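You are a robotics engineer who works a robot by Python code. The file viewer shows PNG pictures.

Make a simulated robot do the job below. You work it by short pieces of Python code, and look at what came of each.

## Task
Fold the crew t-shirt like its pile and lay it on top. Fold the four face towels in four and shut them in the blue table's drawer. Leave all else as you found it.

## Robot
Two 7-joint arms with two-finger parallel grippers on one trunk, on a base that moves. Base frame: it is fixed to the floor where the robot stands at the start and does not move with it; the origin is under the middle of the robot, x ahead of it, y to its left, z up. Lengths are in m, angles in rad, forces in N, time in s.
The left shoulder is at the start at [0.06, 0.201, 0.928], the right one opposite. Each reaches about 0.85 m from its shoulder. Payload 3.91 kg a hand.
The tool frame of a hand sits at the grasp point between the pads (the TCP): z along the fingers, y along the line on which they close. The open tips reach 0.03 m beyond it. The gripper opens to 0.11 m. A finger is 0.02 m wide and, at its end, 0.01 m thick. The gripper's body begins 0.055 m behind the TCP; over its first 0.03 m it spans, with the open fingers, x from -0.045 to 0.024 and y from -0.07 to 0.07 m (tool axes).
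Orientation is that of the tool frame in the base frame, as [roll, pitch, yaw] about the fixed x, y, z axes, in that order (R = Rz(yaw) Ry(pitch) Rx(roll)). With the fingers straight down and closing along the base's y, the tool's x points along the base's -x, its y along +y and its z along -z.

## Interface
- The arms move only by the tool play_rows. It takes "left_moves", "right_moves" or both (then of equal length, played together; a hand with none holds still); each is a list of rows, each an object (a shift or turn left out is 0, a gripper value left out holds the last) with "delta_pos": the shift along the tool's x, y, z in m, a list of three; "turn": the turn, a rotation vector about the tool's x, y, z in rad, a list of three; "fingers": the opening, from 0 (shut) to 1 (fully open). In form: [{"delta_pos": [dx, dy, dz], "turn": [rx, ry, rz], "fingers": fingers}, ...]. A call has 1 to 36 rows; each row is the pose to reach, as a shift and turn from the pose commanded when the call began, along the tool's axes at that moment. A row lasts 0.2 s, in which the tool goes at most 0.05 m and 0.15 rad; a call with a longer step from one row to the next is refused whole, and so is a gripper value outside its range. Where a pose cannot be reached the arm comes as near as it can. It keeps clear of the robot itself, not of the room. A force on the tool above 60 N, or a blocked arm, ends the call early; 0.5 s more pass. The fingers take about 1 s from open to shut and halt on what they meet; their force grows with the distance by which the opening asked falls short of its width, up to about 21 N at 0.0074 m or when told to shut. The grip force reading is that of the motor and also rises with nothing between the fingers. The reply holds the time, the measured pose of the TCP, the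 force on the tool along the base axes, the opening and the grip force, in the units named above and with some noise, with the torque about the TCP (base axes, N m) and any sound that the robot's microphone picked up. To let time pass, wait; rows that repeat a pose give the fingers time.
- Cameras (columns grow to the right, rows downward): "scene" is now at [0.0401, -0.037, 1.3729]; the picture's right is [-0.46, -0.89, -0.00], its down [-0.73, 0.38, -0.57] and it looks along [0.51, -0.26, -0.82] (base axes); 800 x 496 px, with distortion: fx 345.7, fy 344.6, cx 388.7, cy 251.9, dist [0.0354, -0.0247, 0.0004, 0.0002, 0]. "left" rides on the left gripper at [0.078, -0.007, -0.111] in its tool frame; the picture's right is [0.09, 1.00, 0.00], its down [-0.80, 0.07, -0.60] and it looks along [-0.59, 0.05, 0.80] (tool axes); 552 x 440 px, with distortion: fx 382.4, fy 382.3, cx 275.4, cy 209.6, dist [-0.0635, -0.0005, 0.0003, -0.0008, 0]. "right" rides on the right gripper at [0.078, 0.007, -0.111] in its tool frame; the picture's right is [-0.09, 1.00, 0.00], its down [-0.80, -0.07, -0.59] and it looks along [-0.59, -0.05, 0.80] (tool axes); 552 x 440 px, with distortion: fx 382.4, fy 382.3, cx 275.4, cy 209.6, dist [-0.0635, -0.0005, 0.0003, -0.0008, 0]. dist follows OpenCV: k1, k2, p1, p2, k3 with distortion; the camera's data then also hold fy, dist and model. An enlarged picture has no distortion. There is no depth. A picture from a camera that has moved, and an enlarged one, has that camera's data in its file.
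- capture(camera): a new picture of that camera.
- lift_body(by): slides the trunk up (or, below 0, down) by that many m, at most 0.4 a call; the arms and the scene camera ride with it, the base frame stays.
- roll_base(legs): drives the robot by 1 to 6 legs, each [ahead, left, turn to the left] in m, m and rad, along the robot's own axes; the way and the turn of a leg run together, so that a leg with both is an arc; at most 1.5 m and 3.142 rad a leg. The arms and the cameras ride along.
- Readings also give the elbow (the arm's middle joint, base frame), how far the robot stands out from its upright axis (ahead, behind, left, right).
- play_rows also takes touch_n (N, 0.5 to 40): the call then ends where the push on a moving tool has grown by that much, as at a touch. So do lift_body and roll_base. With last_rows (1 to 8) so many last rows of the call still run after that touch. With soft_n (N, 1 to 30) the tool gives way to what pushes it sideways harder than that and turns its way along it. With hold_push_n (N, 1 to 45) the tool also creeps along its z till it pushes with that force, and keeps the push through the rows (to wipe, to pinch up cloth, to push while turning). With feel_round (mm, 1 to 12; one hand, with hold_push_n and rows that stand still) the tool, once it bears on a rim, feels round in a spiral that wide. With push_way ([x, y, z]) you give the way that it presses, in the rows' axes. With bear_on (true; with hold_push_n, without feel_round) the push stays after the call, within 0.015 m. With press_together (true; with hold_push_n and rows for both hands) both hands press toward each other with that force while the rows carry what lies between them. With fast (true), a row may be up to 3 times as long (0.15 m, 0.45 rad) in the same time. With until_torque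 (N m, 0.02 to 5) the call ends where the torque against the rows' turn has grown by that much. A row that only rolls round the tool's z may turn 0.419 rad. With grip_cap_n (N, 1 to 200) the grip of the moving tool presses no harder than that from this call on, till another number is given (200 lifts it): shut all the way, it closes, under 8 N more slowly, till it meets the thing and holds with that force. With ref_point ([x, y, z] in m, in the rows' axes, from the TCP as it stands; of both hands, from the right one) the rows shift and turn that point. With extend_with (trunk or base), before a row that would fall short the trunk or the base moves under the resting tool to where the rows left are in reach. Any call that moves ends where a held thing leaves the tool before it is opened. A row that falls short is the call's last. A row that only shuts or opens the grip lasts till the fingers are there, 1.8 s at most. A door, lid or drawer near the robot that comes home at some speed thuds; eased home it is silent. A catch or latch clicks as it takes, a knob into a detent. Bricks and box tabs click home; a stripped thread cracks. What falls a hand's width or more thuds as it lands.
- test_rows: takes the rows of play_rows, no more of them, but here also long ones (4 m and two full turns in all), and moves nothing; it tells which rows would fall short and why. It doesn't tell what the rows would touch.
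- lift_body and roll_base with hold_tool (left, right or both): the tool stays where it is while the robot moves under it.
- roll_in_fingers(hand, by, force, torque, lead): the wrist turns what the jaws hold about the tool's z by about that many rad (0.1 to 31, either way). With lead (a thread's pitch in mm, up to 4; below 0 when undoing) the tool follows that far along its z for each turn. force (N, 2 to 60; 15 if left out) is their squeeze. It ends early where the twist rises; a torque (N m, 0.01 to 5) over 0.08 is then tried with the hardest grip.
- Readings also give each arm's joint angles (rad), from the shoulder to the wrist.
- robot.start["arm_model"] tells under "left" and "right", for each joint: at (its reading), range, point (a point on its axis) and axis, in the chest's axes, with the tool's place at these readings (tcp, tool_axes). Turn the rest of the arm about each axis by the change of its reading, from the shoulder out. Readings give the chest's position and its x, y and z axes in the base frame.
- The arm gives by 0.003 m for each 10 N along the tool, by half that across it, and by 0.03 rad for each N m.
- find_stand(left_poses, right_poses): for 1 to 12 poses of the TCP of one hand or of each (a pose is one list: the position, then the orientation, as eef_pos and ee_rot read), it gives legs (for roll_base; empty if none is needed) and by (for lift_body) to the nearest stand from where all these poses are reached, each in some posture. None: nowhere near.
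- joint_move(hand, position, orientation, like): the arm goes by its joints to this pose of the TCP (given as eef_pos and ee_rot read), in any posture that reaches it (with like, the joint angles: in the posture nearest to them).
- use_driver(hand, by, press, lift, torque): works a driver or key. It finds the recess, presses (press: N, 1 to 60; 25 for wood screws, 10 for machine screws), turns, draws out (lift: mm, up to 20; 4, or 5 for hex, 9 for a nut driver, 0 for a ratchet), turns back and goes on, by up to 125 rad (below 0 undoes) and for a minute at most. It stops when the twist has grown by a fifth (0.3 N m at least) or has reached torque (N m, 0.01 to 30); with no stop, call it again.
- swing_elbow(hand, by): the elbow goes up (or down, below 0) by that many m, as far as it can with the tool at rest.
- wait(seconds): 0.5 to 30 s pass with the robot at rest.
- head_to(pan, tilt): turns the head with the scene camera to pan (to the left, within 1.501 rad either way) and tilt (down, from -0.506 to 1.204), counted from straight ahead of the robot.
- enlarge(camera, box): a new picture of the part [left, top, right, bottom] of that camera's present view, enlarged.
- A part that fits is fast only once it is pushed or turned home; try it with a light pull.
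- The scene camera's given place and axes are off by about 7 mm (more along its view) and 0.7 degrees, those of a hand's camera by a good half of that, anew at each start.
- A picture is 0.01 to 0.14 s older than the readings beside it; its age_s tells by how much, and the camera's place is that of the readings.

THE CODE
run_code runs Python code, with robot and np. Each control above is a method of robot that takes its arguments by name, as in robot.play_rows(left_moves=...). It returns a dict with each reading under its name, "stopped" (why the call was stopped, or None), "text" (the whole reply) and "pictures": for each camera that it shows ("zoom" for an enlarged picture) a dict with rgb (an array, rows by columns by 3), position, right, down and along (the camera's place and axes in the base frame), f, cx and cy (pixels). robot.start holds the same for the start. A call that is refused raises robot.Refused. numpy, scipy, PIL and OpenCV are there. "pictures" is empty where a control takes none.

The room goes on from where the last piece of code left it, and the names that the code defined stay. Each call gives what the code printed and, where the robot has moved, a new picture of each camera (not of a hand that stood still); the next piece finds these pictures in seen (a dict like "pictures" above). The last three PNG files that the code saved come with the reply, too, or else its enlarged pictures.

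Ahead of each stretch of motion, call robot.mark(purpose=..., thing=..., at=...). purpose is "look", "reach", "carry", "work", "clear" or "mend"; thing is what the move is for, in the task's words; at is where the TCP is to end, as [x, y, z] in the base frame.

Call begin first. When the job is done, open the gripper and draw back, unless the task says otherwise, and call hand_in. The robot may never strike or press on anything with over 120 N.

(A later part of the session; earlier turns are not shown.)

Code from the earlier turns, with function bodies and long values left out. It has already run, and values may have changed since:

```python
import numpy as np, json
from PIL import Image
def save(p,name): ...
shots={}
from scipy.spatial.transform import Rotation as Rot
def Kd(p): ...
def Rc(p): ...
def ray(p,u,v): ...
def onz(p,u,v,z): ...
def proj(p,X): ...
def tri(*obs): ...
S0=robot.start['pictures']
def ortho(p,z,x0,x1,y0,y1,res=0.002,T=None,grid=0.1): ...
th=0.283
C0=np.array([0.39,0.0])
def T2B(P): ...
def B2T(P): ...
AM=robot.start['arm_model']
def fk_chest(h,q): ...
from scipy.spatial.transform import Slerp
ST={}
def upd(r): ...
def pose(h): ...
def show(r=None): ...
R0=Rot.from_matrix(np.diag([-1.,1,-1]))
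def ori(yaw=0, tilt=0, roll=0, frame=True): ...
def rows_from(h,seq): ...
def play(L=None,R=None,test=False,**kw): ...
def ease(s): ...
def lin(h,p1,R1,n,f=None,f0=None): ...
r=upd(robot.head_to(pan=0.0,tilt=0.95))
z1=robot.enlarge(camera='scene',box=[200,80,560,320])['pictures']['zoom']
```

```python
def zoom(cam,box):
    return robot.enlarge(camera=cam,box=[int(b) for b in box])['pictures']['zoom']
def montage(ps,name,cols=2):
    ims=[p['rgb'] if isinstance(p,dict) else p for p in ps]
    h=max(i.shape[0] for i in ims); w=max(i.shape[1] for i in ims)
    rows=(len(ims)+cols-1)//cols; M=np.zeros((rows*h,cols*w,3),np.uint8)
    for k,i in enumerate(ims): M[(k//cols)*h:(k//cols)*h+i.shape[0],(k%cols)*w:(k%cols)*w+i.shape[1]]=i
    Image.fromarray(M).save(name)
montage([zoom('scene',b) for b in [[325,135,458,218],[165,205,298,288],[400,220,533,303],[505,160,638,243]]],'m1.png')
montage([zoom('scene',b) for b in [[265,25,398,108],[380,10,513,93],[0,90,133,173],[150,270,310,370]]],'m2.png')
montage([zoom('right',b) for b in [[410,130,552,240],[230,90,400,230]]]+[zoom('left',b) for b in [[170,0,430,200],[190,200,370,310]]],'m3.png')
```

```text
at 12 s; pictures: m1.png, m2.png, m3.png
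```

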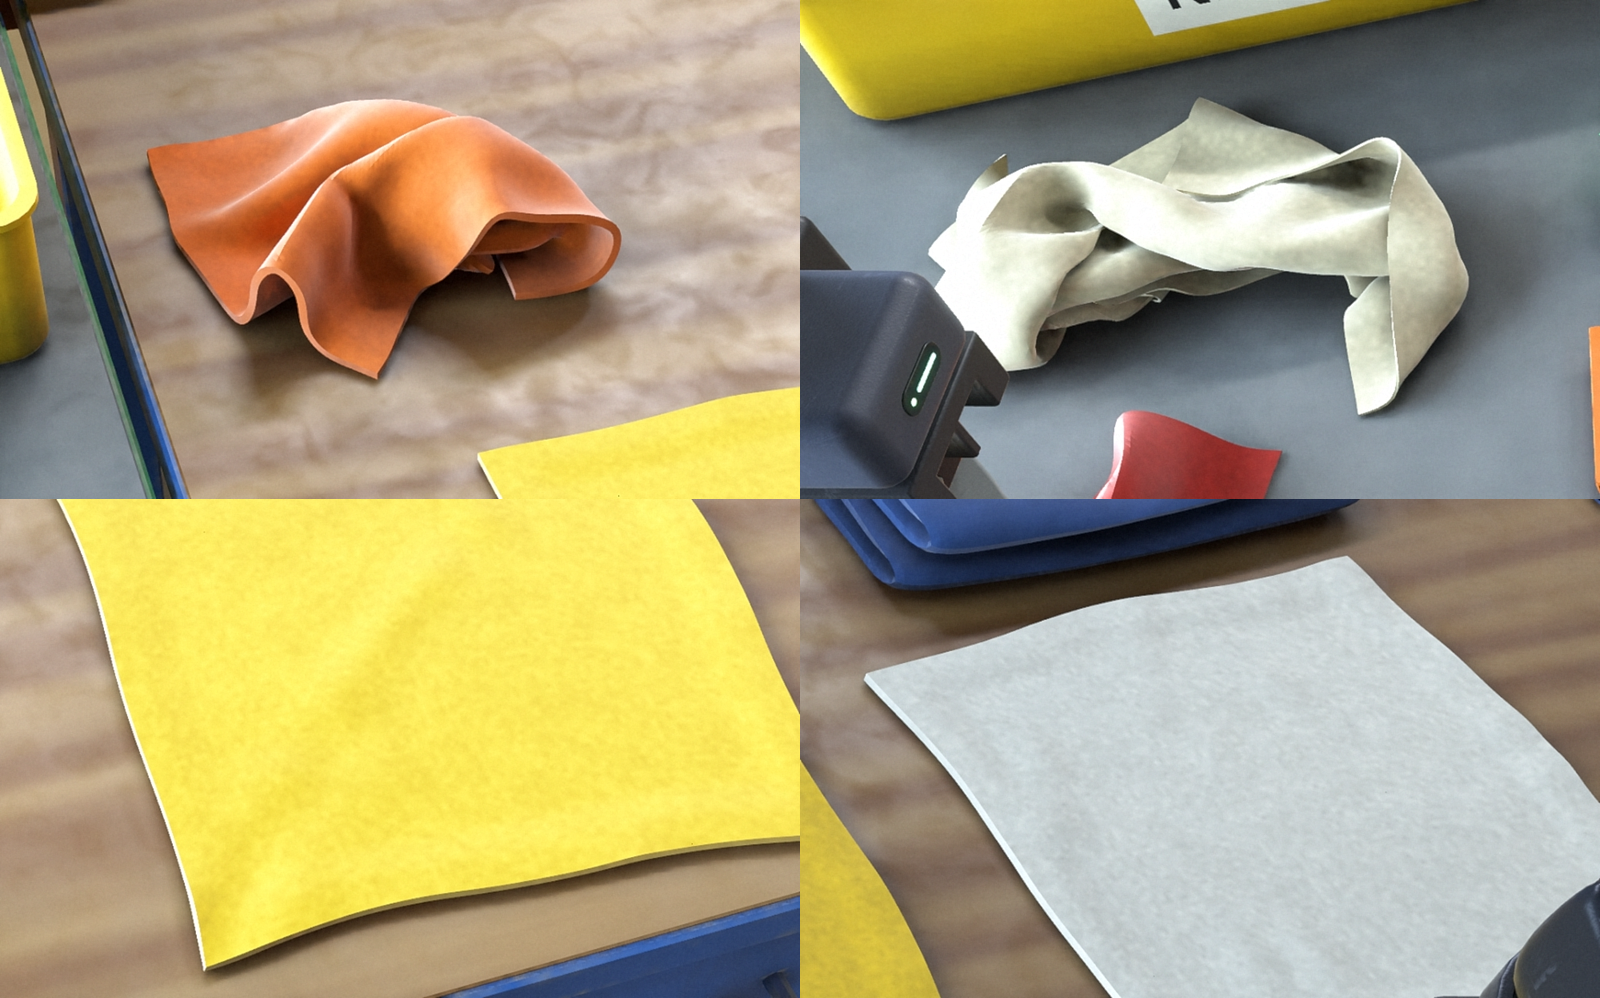

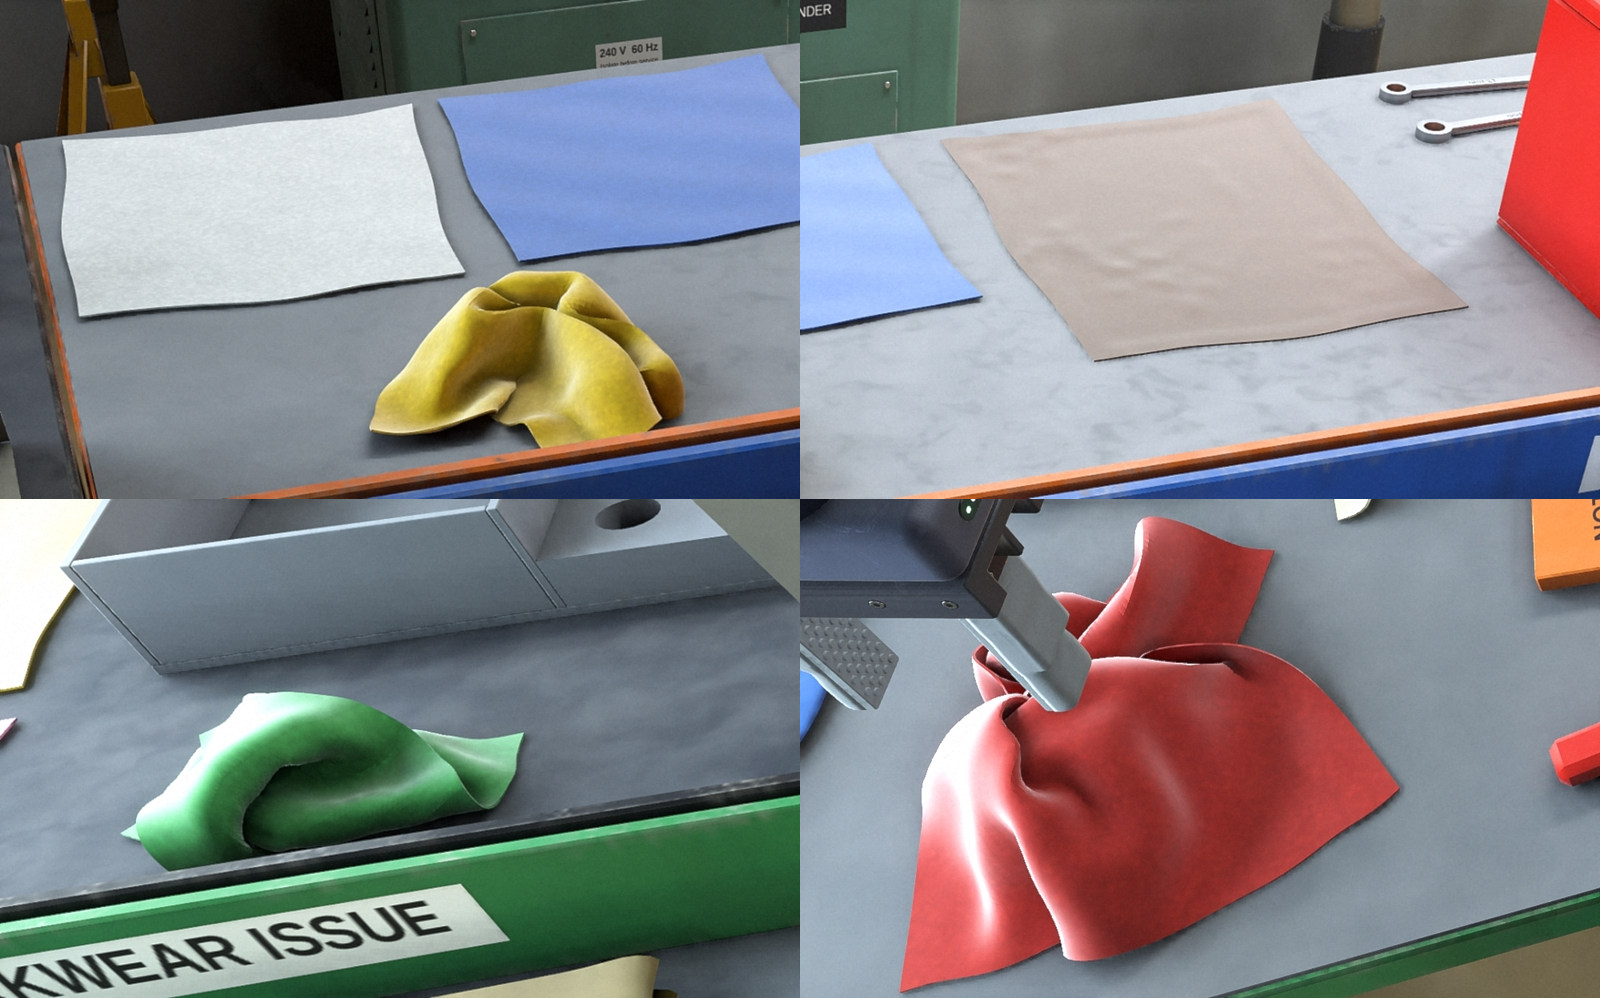

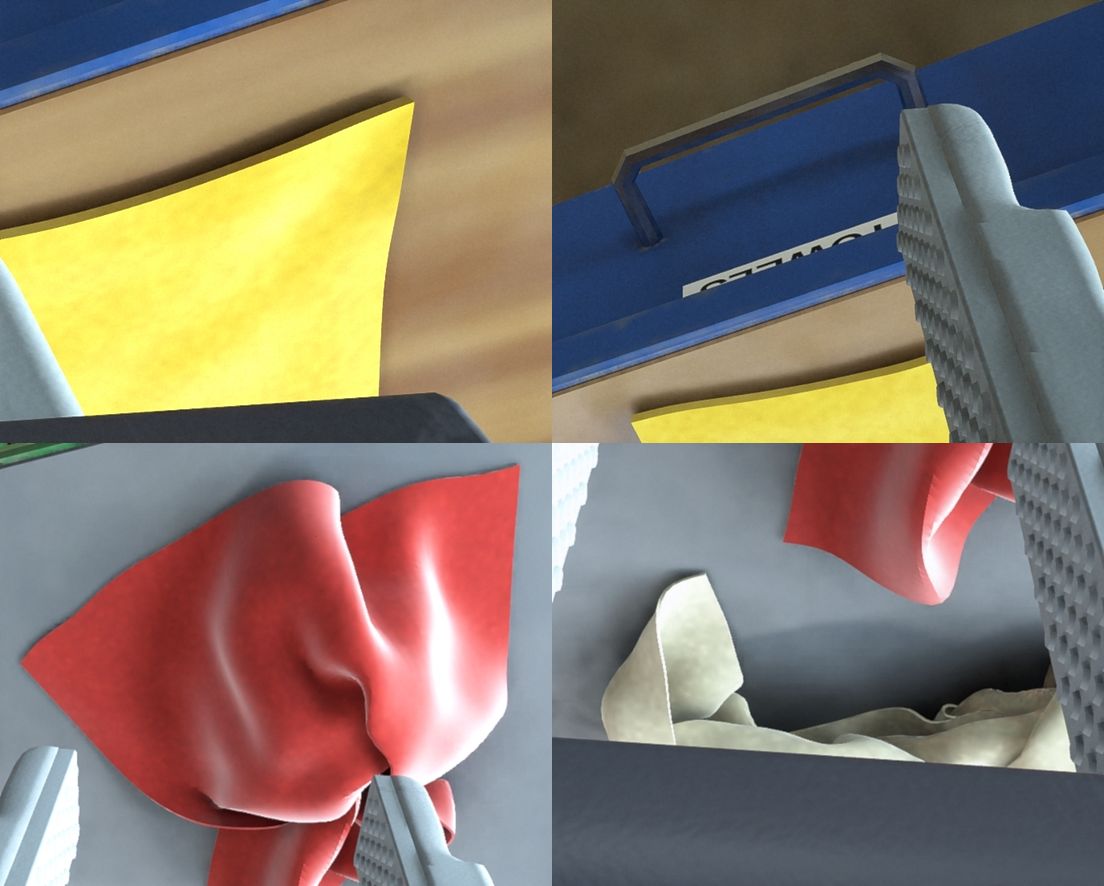

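```python
shots['dr']=seen['right']; shots['dl']=seen['left']
d=shots['d']; c=shots['c']
print('yellow NL',tri((d,434,297),(shots['dr'],517,153),(S0['left'],148,153)))
print('yellow NR',tri((d,545,275),(shots['dr'],253,223),(c,589,124)))
print('yellow NL hands',tri((shots['dr'],517,153),(S0['left'],148,153)))
print('corner',tri((d,391,325),(c,393,184),(S0['left'],394,13)))
print('yellow FR',tri((d,501,194),(c,535,24)))
for z in(0.77,0.78,0.79):
    print(z,B2T(onz(d,391,325,z)),B2T(onz(d,434,297,z)),B2T(onz(d,545,275,z)),B2T(onz(d,501,194,z)),B2T(onz(d,405,211,z)))
Image.fromarray(ortho(d,0.78,-0.2,1.1,-2.0,0.2,0.002,T=T2B)).save('o1.png')
```

```text
yellow NL (array([ 0.44661134, -0.10744267,  0.8181622 ]), [0.0099, 0.0021, 0.0078])
yellow NR (array([ 0.49250423, -0.37688751,  0.8351408 ]), [0.0057, 0.0074, 0.0016])
yellow NL hands (array([ 0.45158144, -0.10696524,  0.81938452]), [0.0029, 0.0029])
corner (array([ 0.38193902, -0.00571252,  0.79923628]), [0.0079, 0.0045, 0.0068])
yellow FR (array([ 0.75533133, -0.31694268,  0.83763069]), [0.0027, 0.0027])
0.77 [[-0.00544716 -0.00469206  0.77      ]] [[ 0.03634491 -0.12971098  0.77      ]] [[ 0.01670258 -0.4300151   0.77      ]] [[ 0.31717119 -0.45694241  0.77      ]] [[ 0.33365577 -0.14909787  0.77      ]]
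0.78 [[-0.00960973 -0.00340178  0.78      ]] [[ 0.03164211 -0.12680463  0.78      ]] [[ 0.01225369 -0.42322685  0.78      ]] [[ 0.30883827 -0.44980608  0.78      ]] [[ 0.32510976 -0.14594091  0.78      ]]
0.79 [[-0.0137723 -0.0021115  0.79     ]] [[ 0.02693931 -0.12389829  0.79      ]] [[ 0.0078048 -0.4164386  0.79     ]] [[ 0.30050535 -0.44266975  0.79      ]] [[ 0.31656375 -0.14278396  0.79      ]]
at 12 s; pictures: o1.png
```

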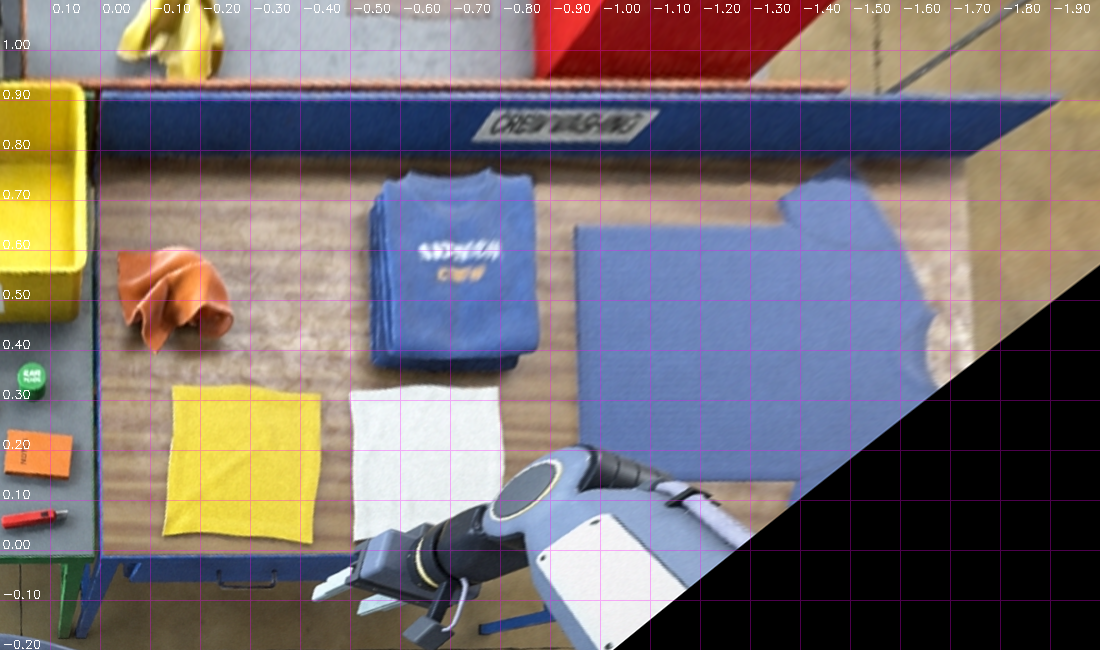

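```python
def drive_to(u,v,head=0.0,**kw):
    x,y,h=ST['robot x, y, heading']; g=T2B([u,v,0])[0]; dth=th+head-h
    dth=(dth+np.pi)%(2*np.pi)-np.pi
    ch=np.array([g[0]-x,g[1]-y]); a=-(h+dth/2)
    l=np.array([np.cos(a)*ch[0]-np.sin(a)*ch[1],np.sin(a)*ch[0]+np.cos(a)*ch[1]])/np.sinc(dth/2/np.pi)
    n=int(np.ceil(np.linalg.norm(l)/1.45)) or 1
    legs=[[float(l[0]/n),float(l[1]/n),float(dth/n)]]*n
    print('legs',np.round(legs,3))
    return upd(robot.roll_base(legs=legs,**kw))
robot.mark(purpose='reach',thing='crew t-shirt',at=[float(x) for x in T2B([-0.04,-0.86,1.04])[0]])
r=drive_to(-0.37,-1.17); show(r)
shots['e']=robot.capture(camera='scene')['pictures']['scene']
Image.fromarray(ortho(shots['e'],0.81,-0.2,0.9,-1.8,-0.4,0.0013,T=T2B)).save('o1.png')
```

```text
legs [[ 0.187 -1.265  0.284]]
t 18.6 stopped None base [0.3617, -1.218, 0.296] T [-0.367 -1.162] chest z 1.0974
  left tipT [-0.0432 -0.8191  1.01  ] F [-0.2, -0.1, 0.0] w 0.055 g 0.0 q [-0.12  0.02 -0.41  2.06 -0.39  1.   -0.1 ]
  right tipT [-0.0342 -1.4986  1.0116] F [-0.1, -0.1, 0.0] w 0.055 g 0.0 q [ 0.31  0.02  0.03  2.06 -0.41  1.   -0.07]
at 19 s; pictures: scene, right, left, o1.png
```

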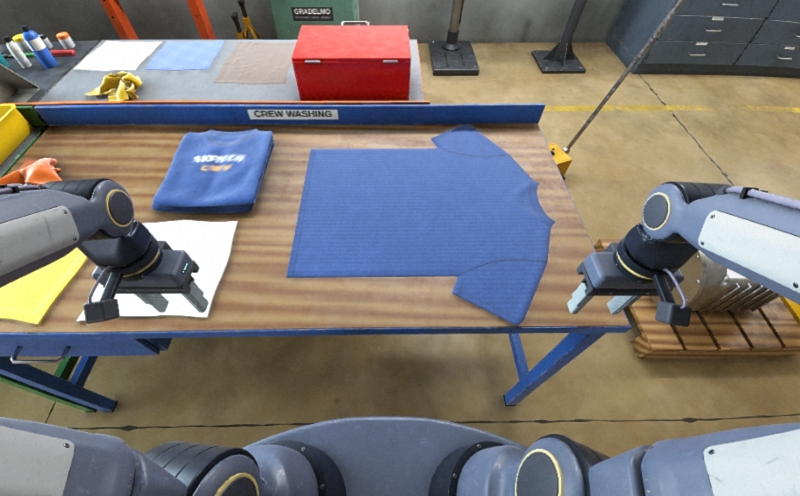

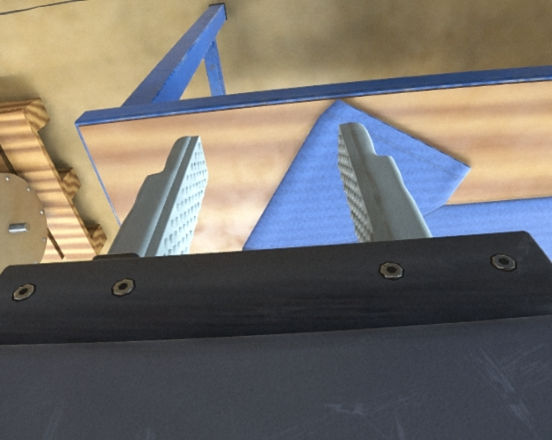

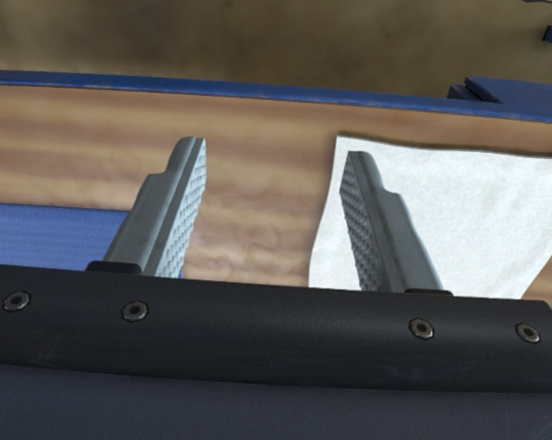

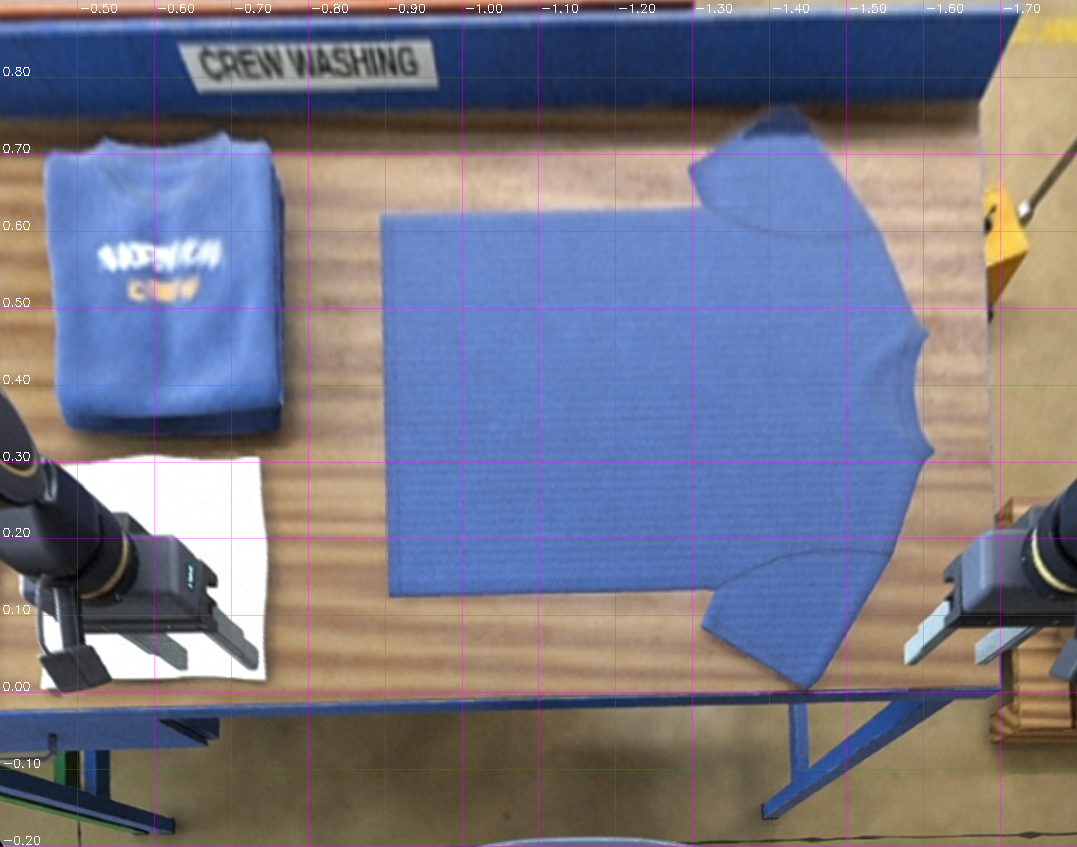

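```python
shots['er']=seen['right']; shots['el']=seen['left']
Z=[zoom('scene',b) for b in [[140,120,300,220],[430,160,590,260],[545,260,678,343],[110,255,243,338]]]
montage(Z,'m1.png')
for h,z in(('right',Z[2]),('left',Z[3])):
    p,R=pose(h); w=ST[h+'_width']
    for sy in(-1,1):
        print(h,sy,[np.round(proj(z,p+R.apply([sx*0.01,sy*(w/2+dy),0.03]))[0],1) for sx in(-1,1) for dy in (0,0.01)])
e=shots['e']
print(tri((e,518,326),(shots['er'],339,99)))
print(tri((e,452,291),(shots['er'],471,167)))
print(tri((e,207,317),(shots['el'],337,135)))
print(tri((e,629,325),(shots['er'],77,124)))
```

```text
right -1 [array([339.3, 202.8]), array([374.1, 202.8]), array([364.2, 265.4]), array([399.6, 265.3])]
right 1 [array([148.2, 203.1]), array([113.5, 203.1]), array([169.3, 265.6]), array([133.9, 265.6])]
left -1 [array([581.4, 237.7]), array([616. , 237.7]), array([560. , 300.2]), array([595.3, 300.2])]
left 1 [array([391.1, 237.8]), array([356.5, 237.8]), array([366. , 300.3]), array([330.7, 300.3])]
(array([ 0.80092931, -1.38790996,  0.81876178]), [0.0076, 0.0076])
(array([ 0.84289921, -1.23284686,  0.81803426]), [0.0042, 0.0042])
(array([ 0.61519704, -0.7228323 ,  0.83366001]), [0.0078, 0.0078])
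(array([ 0.8977193 , -1.64222903,  0.77969556]), [0.0063, 0.0063])
at 19 s; pictures: m1.png
```

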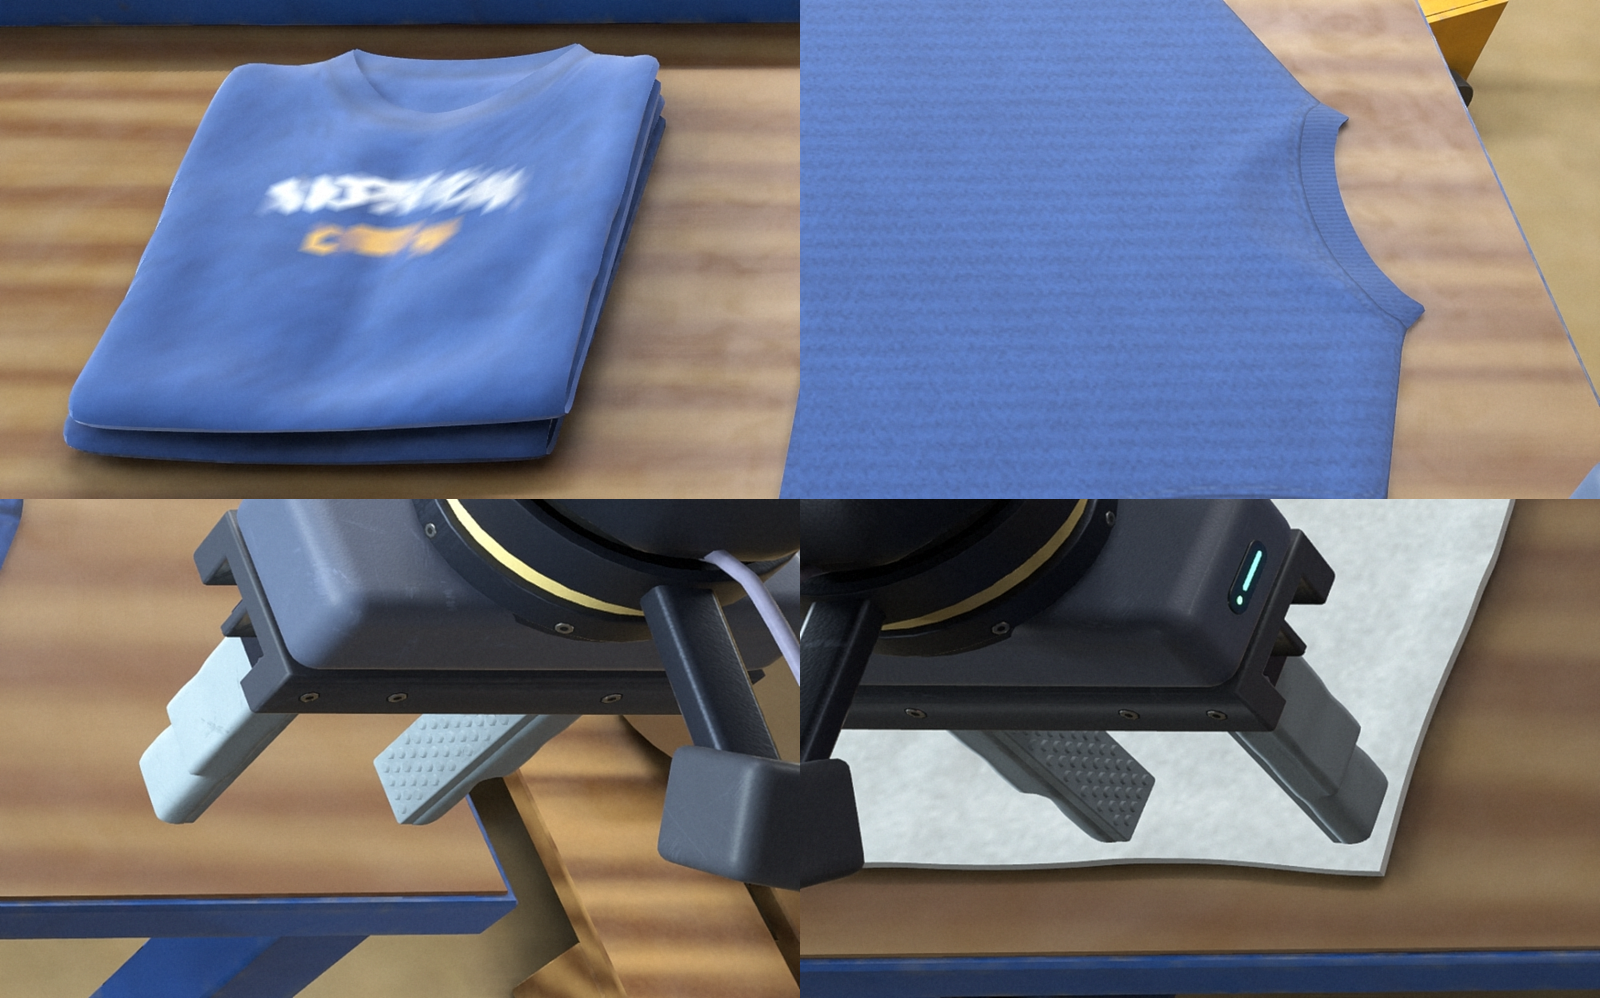

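```python
ZH=[zoom('right',[160,80,400,240]),zoom('left',[160,90,400,250]),zoom('right',[380,120,530,220]),zoom('right',[40,80,190,180])]
for z in ZH: print(z['rgb'].shape)
montage(ZH,'m2.png')
ZS=[zoom('scene',b) for b in [[430,255,563,338],[255,230,388,313],[285,120,418,203],[420,105,553,188]]]
montage(ZS,'m3.png')
STe=dict(ST)
```

```text
(443, 552, 3)
(443, 552, 3)
(443, 552, 3)
(443, 552, 3)
at 19 s; pictures: m2.png, m3.png
```

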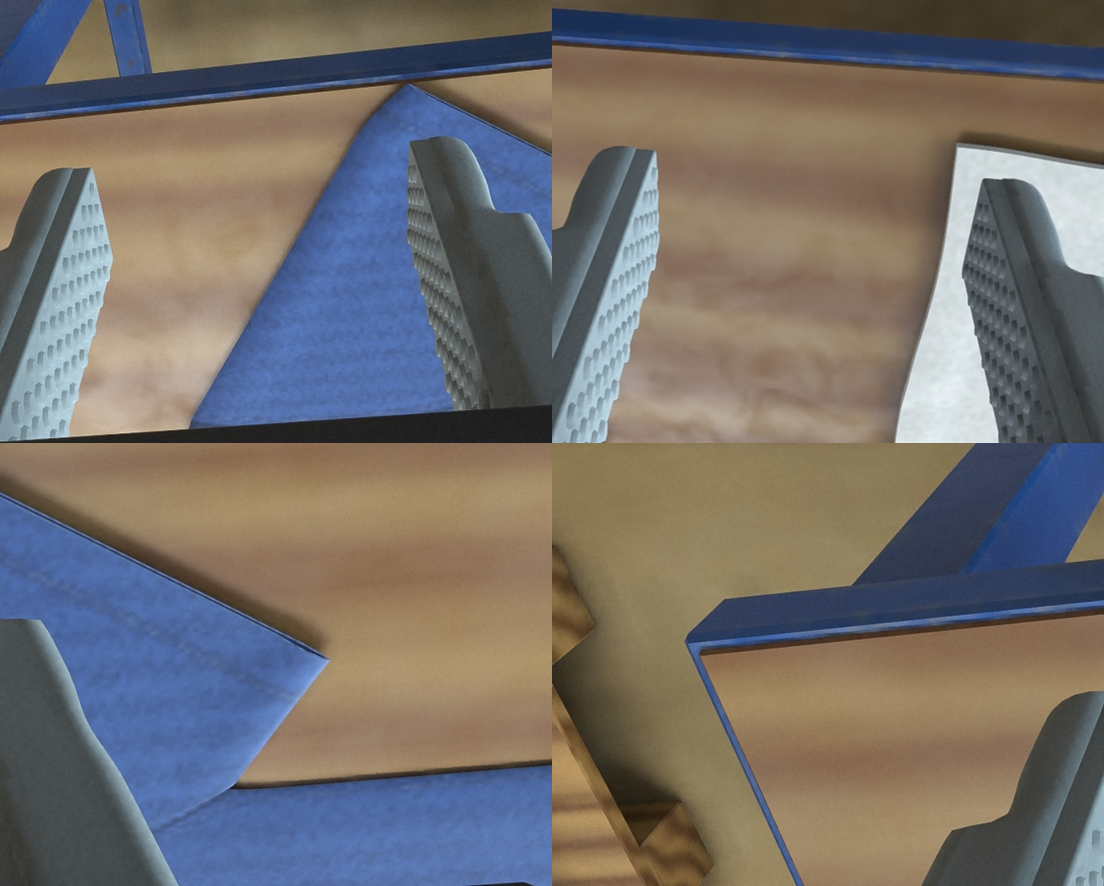

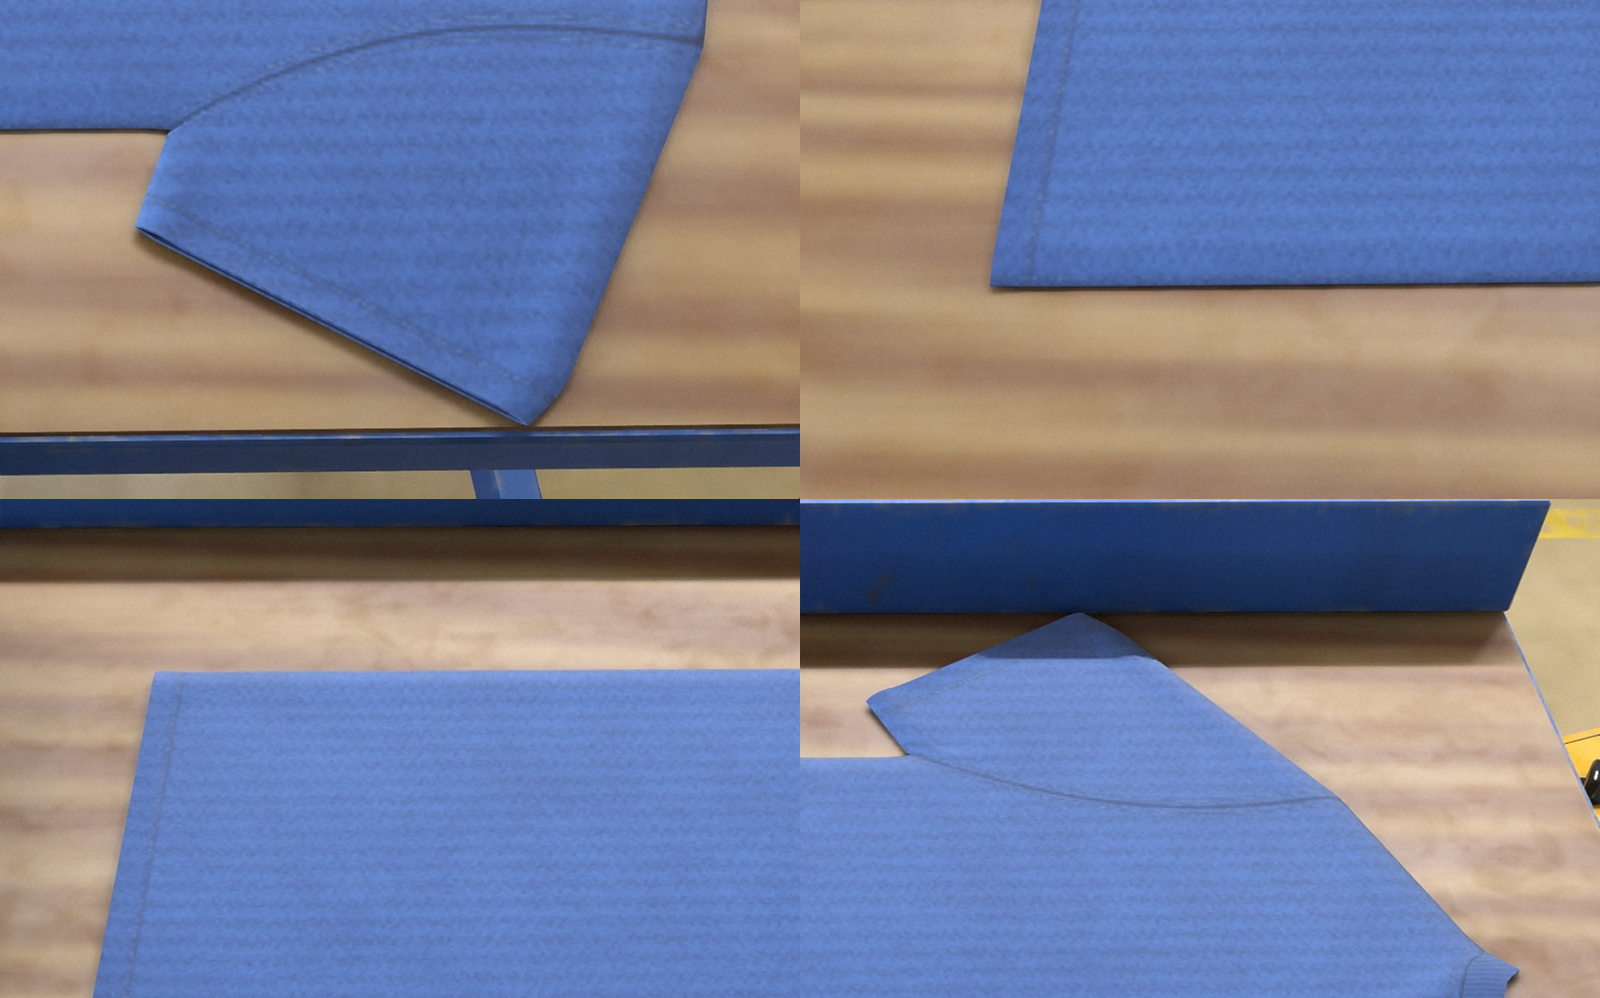

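```python
from scipy.optimize import least_squares
CORR={'scene':np.zeros(6),'left':np.zeros(6),'right':np.zeros(6)}
def fix(p,cam,c=None):
    c=CORR[cam] if c is None else c
    R=Rc(p); U,_,Vt=np.linalg.svd(R); R=U@Vt
    R2=R@Rot.from_rotvec(c[3:]).as_matrix(); q=dict(p)
    q['position']=np.array(p['position'])+R@c[:3]; q['right'],q['down'],q['along']=R2[:,0],R2[:,1],R2[:,2]
    return q
def tipc(h,sx,sy):
    p,R=pose(h); return p+R.apply([sx*0.01,sy*ST[h+'_width']/2,0.03])
KNOWN=[('scene',Z[2],tipc('right',-1,-1),(373,262)),('scene',Z[2],tipc('right',1,-1),(399,325)),
('scene',Z[3],tipc('left',-1,1),(355,280)),('scene',Z[3],tipc('left',1,1),(330,343)),
('right',ZH[0],tipc('right',1,-1),(92,167)),('right',ZH[0],tipc('right',-1,-1),(113,259)),('right',ZH[0],tipc('right',1,1),(410,140)),('right',ZH[0],tipc('right',-1,1),(407,233)),
('left',ZH[1],tipc('left',1,-1),(104,149)),('left',ZH[1],tipc('left',-1,-1),(108,241)),('left',ZH[1],tipc('left',1,1),(431,179)),('left',ZH[1],tipc('left',-1,1),(410,269))]
# shared points: (height above table, observations)
SHARED=[(0.002,[('scene',ZS[0],(527,424)),('right',ZH[0],(409,84))]),
(0.002,[('scene',ZS[0],(136,227)),('right',ZH[2],(329,216))]),
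(0.002,[('scene',ZS[0],(169,131)),('right',ZH[2],(234,344))]),
(0.0,[('scene',Z[2],(507,392)),('right',ZH[3],(149,212))]),
(0.005,[('scene',Z[3],(581,373)),('left',ZH[1],(406,147))])]
ZT=None
def solve(zt=None):
    cams=['scene','left','right']
    X0=[tri(*[(p,*uv) for c,p,uv in o])[0][:2] for _,o in SHARED]
    def res(x):
        C={c:x[6*i:6*i+6] for i,c in enumerate(cams)}; z=x[18]; out=[]
        for c,p,X,uv in KNOWN:
            dist=np.linalg.norm(X-p['position'])
            out+=list((proj(fix(p,c,C[c]),X)[0]-uv)/p['f']*dist/0.001)
        for k,(hh,o) in enumerate(SHARED):
            X=np.array([x[19+2*k],x[20+2*k],z+hh])
            for c,p,uv in o:
                dist=np.linalg.norm(X-p['position'])
                out+=list((proj(fix(p,c,C[c]),X)[0]-uv)/p['f']*dist/0.001)
        for c in cams:
            k=1 if c=='scene' else 0.55
            out+=list(C[c]/(k*np.array([.005,.005,.01,.009,.009,.009])))
        if zt is not None: out.append((z-zt)/0.001)
        return np.array(out)
    s=least_squares(res,np.r_[np.zeros(18),0.81,np.ravel(X0)])
    for i,c in enumerate(cams): CORR[c]=s.x[6*i:6*i+6]; print(c,np.round(CORR[c],4))
    print('z',s.x[18],'res',np.round(s.fun,1)); return s.x[18]
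ZT=solve()
def P(p,u,v,h=0.0,cam='scene'): return B2T(onz(fix(p,cam),u,v,ZT+h))[0]
for n,a in dict(edgeR=(Z[2],507,392),edgeL=(Z[3],400,453),edgeM=(ZS[0],0,434),hemN=(ZS[1],190,287),hemF=(ZS[2],155,173),slN=(ZS[0],527,424),slN2=(ZS[0],136,227),pitN=(ZS[0],169,131),shN=(ZS[0],703,46),
   slF=(ZS[3],280,114),slF2=(ZS[3],67,202),pitF=(ZS[3],108,256),shF=(ZS[3],535,297),colF=(Z[1],548,120),colN=(Z[1],624,310),back=(ZS[3],705,112)).items(): print(n,np.round(P(*a),4))
```

```text
scene [ 0.0014 -0.0047  0.0147  0.0127 -0.0022 -0.0059]
left [ 0.0001 -0.0028  0.0068  0.0022 -0.0015 -0.0017]
right [ 0.0023  0.0028  0.0036 -0.0022 -0.0002  0.0012]
z 0.8164238591641537 res [ 0.  -0.5  0.1  0.2  0.6 -0.1 -0.2  0.4  0.2 -0.6  0.4  0.4 -0.2 -0.4
  0.1  1.   0.8 -0.4  0.4  1.2 -0.4 -1.  -0.5  0.2 -0.1  0.1 -0.1  0.1
 -0.4 -0.  -0.3 -0.1  0.3  0.1  0.2  0.2 -0.  -0.1 -0.  -0.1 -0.3 -0.3
 -0.3 -0.2  0.3 -0.9  1.5  1.4 -0.2 -0.7  0.1 -1.   1.2  0.4 -0.3 -0.4
  0.8  1.   0.7 -0.4 -0.   0.2]
edgeR [ 0.028  -1.6916  0.8164]
edgeL [-0.0031 -0.6972  0.8164]
edgeM [ 0.014  -1.2504  0.8164]
hemN [ 0.1364 -0.9095  0.8164]
hemF [ 0.635  -0.8933  0.8164]
slN [ 0.0216 -1.4459  0.8164]
slN2 [ 0.1023 -1.3085  0.8164]
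pitN [ 0.1472 -1.326   0.8164]
shN [ 0.1935 -1.5539  0.8164]
slF [ 0.7836 -1.4191  0.8164]
slF2 [ 0.6968 -1.2896  0.8164]
pitF [ 0.6488 -1.3095  0.8164]
shF [ 0.6183 -1.5375  0.8164]
colF [ 0.4815 -1.6035  0.8164]
colN [ 0.3297 -1.6092  0.8164]
back [ 0.7908 -1.6692  0.8164]
at 19 s; pictures: none, as the robot has not moved
```

```python
def setframe(pa,pb,vb):
    # pa,pb: base points on the front edge (left,right); pb has v=vb
    global th,C0
    dv=(pa-pb)[:2]; dv/=np.linalg.norm(dv); th=float(np.arctan2(-dv[0],dv[1])); C0=pb[:2]-vb*dv
setframe(T2B(P(Z[3],400,453))[0],T2B(P(Z[2],507,392))[0],-1.70); print(th,C0)
SH={}
for n,a in dict(hemN=(ZS[1],190,287),hemF=(ZS[2],155,173),slN=(ZS[0],527,424),slN2=(ZS[0],136,227),pitN=(ZS[0],169,131),shN=(ZS[0],703,46),
   slF=(ZS[3],280,114),slF2=(ZS[3],67,202),pitF=(ZS[3],108,256),shF=(ZS[3],535,297),colF=(Z[1],548,120),colN=(Z[1],624,310),back=(ZS[3],705,112)).items(): SH[n]=P(*a); print(n,np.round(SH[n],4))
for h in (0.03,0.04,0.05):
    print(h,[np.round(P(Z[0],*q,h)[:2],3) for q in[(70,412),(570,405),(658,58),(234,66),(356,50),(578,45)]])
print([np.round(P(Z[0],*q,0.01)[:2],3) for q in[(64,440),(554,450),(665,122)]])
Image.fromarray(ortho(fix(shots['e'],'scene'),ZT,-0.1,0.85,-1.8,-0.4,0.0013,T=T2B)).save('o1.png')
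show()
```

```text
0.31419351180207994 [3.63820313e-01 2.47514103e-04]
hemN [ 0.1328 -0.9216  0.8164]
hemF [ 0.6317 -0.921   0.8164]
slN [ 1.4000e-03 -1.4542e+00  8.1640e-01]
slN2 [ 0.0863 -1.3194  0.8164]
pitN [ 0.1306 -1.3383  0.8164]
shN [ 0.1698 -1.5675  0.8164]
slF [ 0.7638 -1.4512  0.8164]
slF2 [ 0.681  -1.319   0.8164]
pitF [ 0.6325 -1.3375  0.8164]
shF [ 0.5949 -1.5644  0.8164]
colF [ 0.456  -1.6261  0.8164]
colN [ 0.3042 -1.6271  0.8164]
back [ 0.7632 -1.7014  0.8164]
0.03 [array([ 0.361, -0.532]), array([ 0.363, -0.806]), array([ 0.682, -0.796]), array([ 0.676, -0.519]), array([ 0.693, -0.594]), array([ 0.697, -0.74 ])]
0.04 [array([ 0.351, -0.542]), array([ 0.354, -0.811]), array([ 0.667, -0.801]), array([ 0.662, -0.528]), array([ 0.678, -0.602]), array([ 0.682, -0.746])]
0.05 [array([ 0.341, -0.551]), array([ 0.344, -0.816]), array([ 0.653, -0.806]), array([ 0.647, -0.538]), array([ 0.664, -0.61 ]), array([ 0.667, -0.752])]
[array([ 0.359, -0.519]), array([ 0.349, -0.794]), array([ 0.641, -0.802])]
t 18.6 stopped None base [0.3617, -1.218, 0.296] T [-0.379 -1.158] chest z 1.0974
  left tipT [-0.0439 -0.8256  1.01  ] F [-0.2, -0.1, 0.0] w 0.055 g 0.0 q [-0.12  0.02 -0.41  2.06 -0.39  1.   -0.1 ]
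  right tipT [-0.0561 -1.5051  1.0116] F [-0.1, -0.1, 0.0] w 0.055 g 0.0 q [ 0.31  0.02  0.03  2.06 -0.41  1.   -0.07]
at 19 s; pictures: o1.png
```

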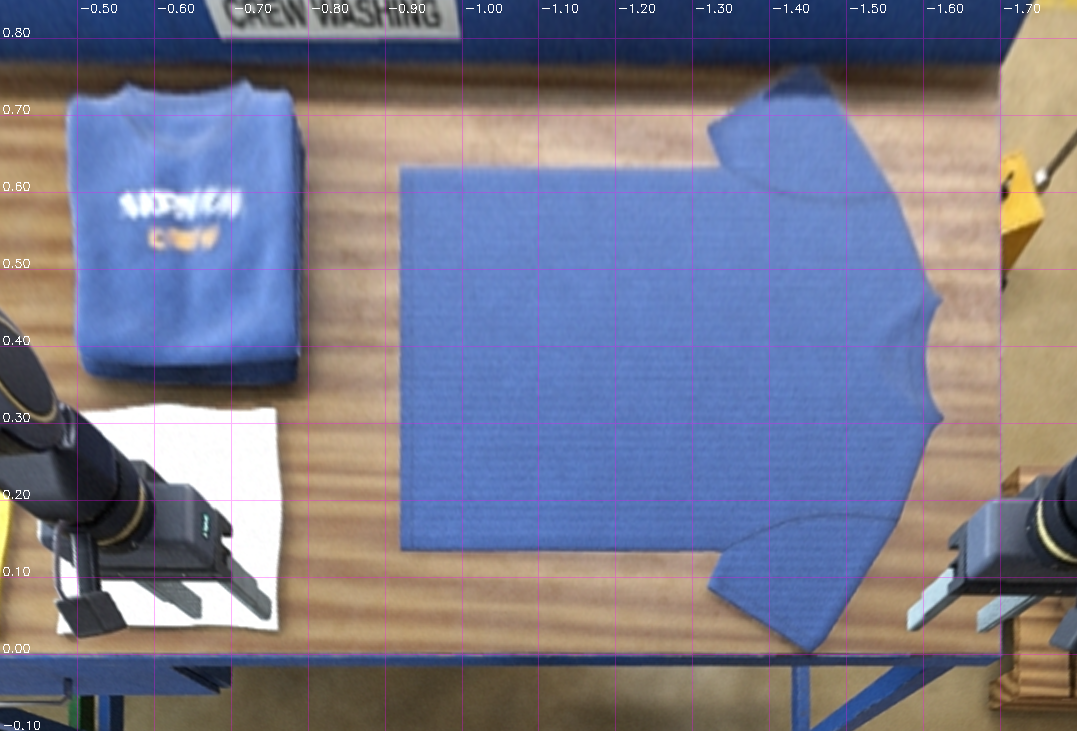

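```python
def W(u,v,h,R,f=None):
    # pose whose finger tips are at table point (u,v), h above the table; f = opening in m
    tip=T2B([u,v,ZT+h])[0]; return (tip-R.apply([0,0,0.03]),R,None if f is None else f/0.11)
def tipT(h):
    p,R=pose(h); t=B2T(p+R.apply([0,0,0.03]))[0]; t[2]-=ZT; return t
def lean(R,a_u=0.0,a_v=0.0):
    # lean so that the fingers point toward +u by a_u and toward +v by a_v (table frame)
    Rt=Rot.from_euler('z',th); return Rt*Rot.from_rotvec([a_v,-a_u,0])*Rt.inv()*R
from scipy.interpolate import PchipInterpolator
def curve(h,wps,start=None):
    # smooth curve through waypoints; returns function s in [0,1] -> pose and its cost in rows
    p0,Ra=pose(h) if start is None else start[:2]
    ps=np.array([p0]+[w[0] for w in wps]); Rs=[Ra]+[w[1] for w in wps]
    fs=[ST[h+'_width']/0.11 if start is None or start[2] is None else start[2]]
    anyf=any(w[2] is not None for w in wps)
    for w in wps: fs.append(fs[-1] if w[2] is None else w[2])
    return ps,Rs,fs,anyf
def plan(L=None,R=None,v=0.035,w=0.11,nmin=2,flat=False):
    cs={h:curve(h,x) for h,x in(('left',L),('right',R)) if x is not None}
    m=len(next(iter(cs.values()))[0]); seg=np.full(m-1,1e-3)
    for ps,Rs,fs,_ in cs.values():
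        assert len(ps)==m
        for i in range(m-1): seg[i]=max(seg[i],np.linalg.norm(ps[i+1]-ps[i])/v,(Rs[i].inv()*Rs[i+1]).magnitude()/w,abs(fs[i+1]-fs[i])/0.25)
    t=np.r_[0,np.cumsum(seg)]; n=max(nmin,int(np.ceil(t[-1]))+1)
    while True:
        k=np.arange(1,n+1); wt=np.minimum(1,np.minimum((k-0.0)/2.0,(n+1-k)/2.6)) if not flat else np.ones(n); s=np.cumsum(wt)/wt.sum()*t[-1]; s=np.minimum(s,t[-1])
        out={}; ok=True
        for h,(ps,Rs,fs,anyf) in cs.items():
            pp=PchipInterpolator(t,ps)(s); RR=Slerp(t,Rot.concatenate(Rs))(s); ff=np.interp(s,t,fs)
            out[h]=[(pp[i],RR[i],ff[i] if anyf else None) for i in range(n)]
            dp=np.linalg.norm(np.diff(np.vstack([ps[0],pp]),axis=0),axis=1).max()
            dr=max([(Rs[0].inv()*RR[0]).magnitude()]+[(RR[i].inv()*RR[i+1]).magnitude() for i in range(n-1)])
            if dp>min(0.048,v*1.25) or dr>min(0.143,w*1.25): ok=False
        if ok: break
        n+=1
    return out.get('left'),out.get('right')
def check(L=None,R=None):
    n=len(L if L is not None else R); idx=list(range(n)) if n<=36 else [int(i) for i in np.linspace(0,n-1,36)]
    r=play(L=None if L is None else [L[i] for i in idx],R=None if R is None else [R[i] for i in idx],test=True); print('TEST',n,r['text']); return r
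def run(L=None,R=None,**kw):
    n=len(L if L is not None else R); k=int(np.ceil(n/36)); m=int(np.ceil(n/k))
    for i in range(0,n,m):
        r=play(L=None if L is None else L[i:i+m],R=None if R is None else R[i:i+m],**kw)
        if r['stopped']: break
    show(r); return r
def go(L=None,R=None,v=0.035,w=0.11,nmin=2,**kw):
    a,b=plan(L,R,v,w,nmin); return run(a,b,**kw)
def mark(purpose,thing,wp): robot.mark(purpose=purpose,thing=thing,at=[float(x) for x in wp[0]])
RL=ori(0,np.radians(25)); RR_=ori(np.pi/2)
wl=[W(0.11,-0.945,0.08,RL,0.04),W(0.150,-0.955,0.02,RL,0.04)]
wr=[W(0.03,-1.445,0.08,ori(np.radians(80)),0.04),W(0.042,-1.442,0.02,RR_,0.04)]
a,b=plan(wl,wr); r=check(a,b); print({k:v for k,v in r.items() if k!='text'})
# also test the drag
a2=a+[W(0.01,-0.975,0.03,RL)]; b2=b+[W(-0.08,-1.442,0.03,RR_)]
check(a2,b2)
```

```text
TEST 16 every row is in reach
{'stopped': None, 'every row is in reach': '', 'pictures': {}}
TEST 17 every row is in reach
at 19 s; pictures: scene
```

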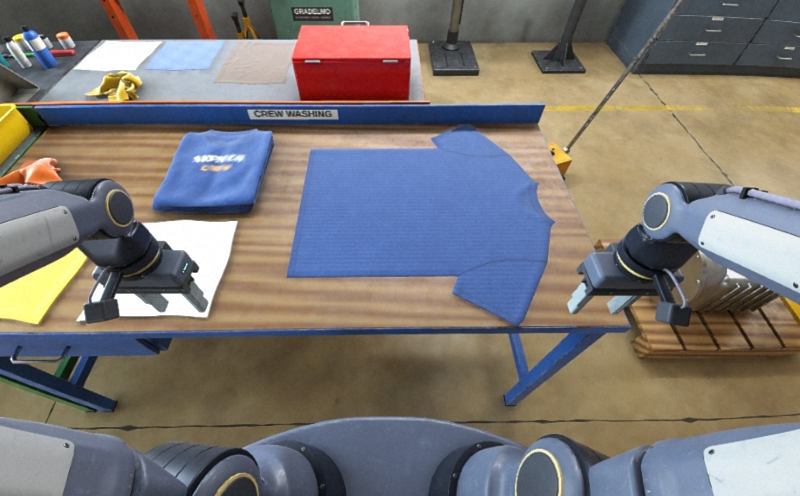

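```python
mark('reach','crew t-shirt',wl[-1])
r=run(a,b)
```

```text
t 23.0 stopped None base [0.3616, -1.2179, 0.296] T [-0.379 -1.158] chest z 1.0974
  left tipT [ 0.1497 -0.9547  0.8369] F [0.2, -0.3, -0.8] w 0.0395 g 0.0 q [-0.32  0.84 -0.5   1.94 -0.61 -0.03  0.61]
  right tipT [ 0.0426 -1.4417  0.8364] F [-0.1, -0.3, 0.0] w 0.0412 g 0.2 q [ 0.31  0.67  0.14  1.92 -0.78  0.63 -1.15]
  | left joints allow a turn about the tool's z of: [5.061, -4.538]
  | right joints allow a turn about the tool's z of: [5.76, -2.094]
at 23 s; pictures: scene, right, left
```

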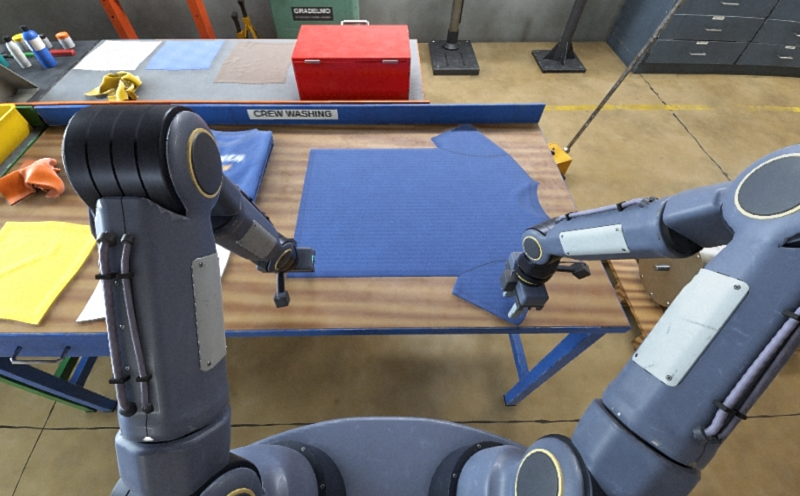

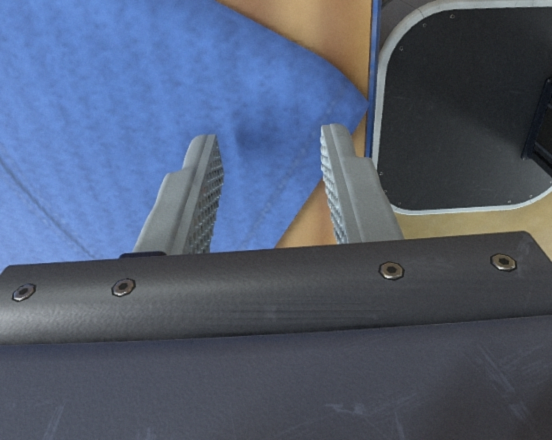

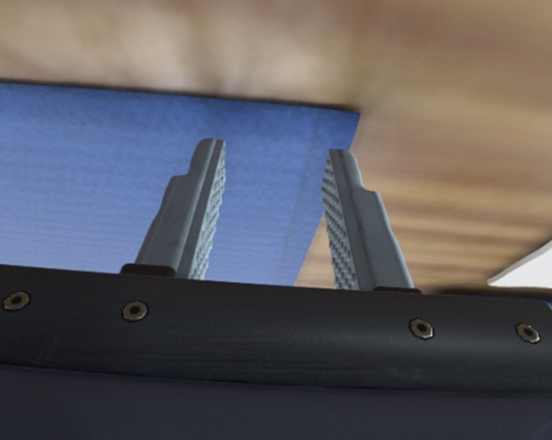

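```python
print(P(seen['left'],360,113,0.002,'left'),P(seen['right'],367,104,0.002,'right'))
r=go([W(0.147,-0.955,0.010,RL)],[W(0.042,-1.444,0.007,RR_)],v=0.01)
def still(h,n,f=None):
    p,R=pose(h); return [(p,R,f)]*n
r=run(still('left',6),still('right',6),hold_push_n=7)
```

```text
[ 0.13554922 -0.92254122  0.81842386] [ 9.89923641e-05 -1.45160610e+00  8.18423859e-01]
t 24.7 stopped None base [0.3616, -1.2179, 0.296] T [-0.379 -1.158] chest z 1.0974
  left tipT [ 0.1472 -0.9551  0.8265] F [0.6, -0.8, 0.0] w 0.0393 g 0.0 q [-0.32  0.87 -0.52  1.95 -0.6  -0.07  0.6 ]
  right tipT [ 0.0413 -1.4447  0.8239] F [0.0, -0.1, 0.1] w 0.0372 g 0.0 q [ 0.31  0.7   0.11  1.92 -0.8   0.59 -1.13]
  | left joints allow a turn about the tool's z of: [5.061, -4.538]
  | right joints allow a turn about the tool's z of: [5.76, -2.094]
t 26.2 stopped None base [0.3616, -1.2179, 0.296] T [-0.379 -1.158] chest z 1.0974
  left tipT [ 0.1484 -0.9554  0.8259] F [-1.2, -0.4, 6.3] w 0.0393 g 0.1 q [-0.32  0.88 -0.51  1.94 -0.6  -0.06  0.6 ]
  right tipT [ 0.0416 -1.4443  0.8218] F [-1.1, 0.2, 8.6] w 0.0401 g 0.1 q [ 0.31  0.7   0.11  1.92 -0.8   0.59 -1.13]
  | left joints allow a turn about the tool's z of: [5.061, -4.538]
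  | right joints allow a turn about the tool's z of: [5.76, -2.094]
at 26 s; pictures: scene, right, left
```

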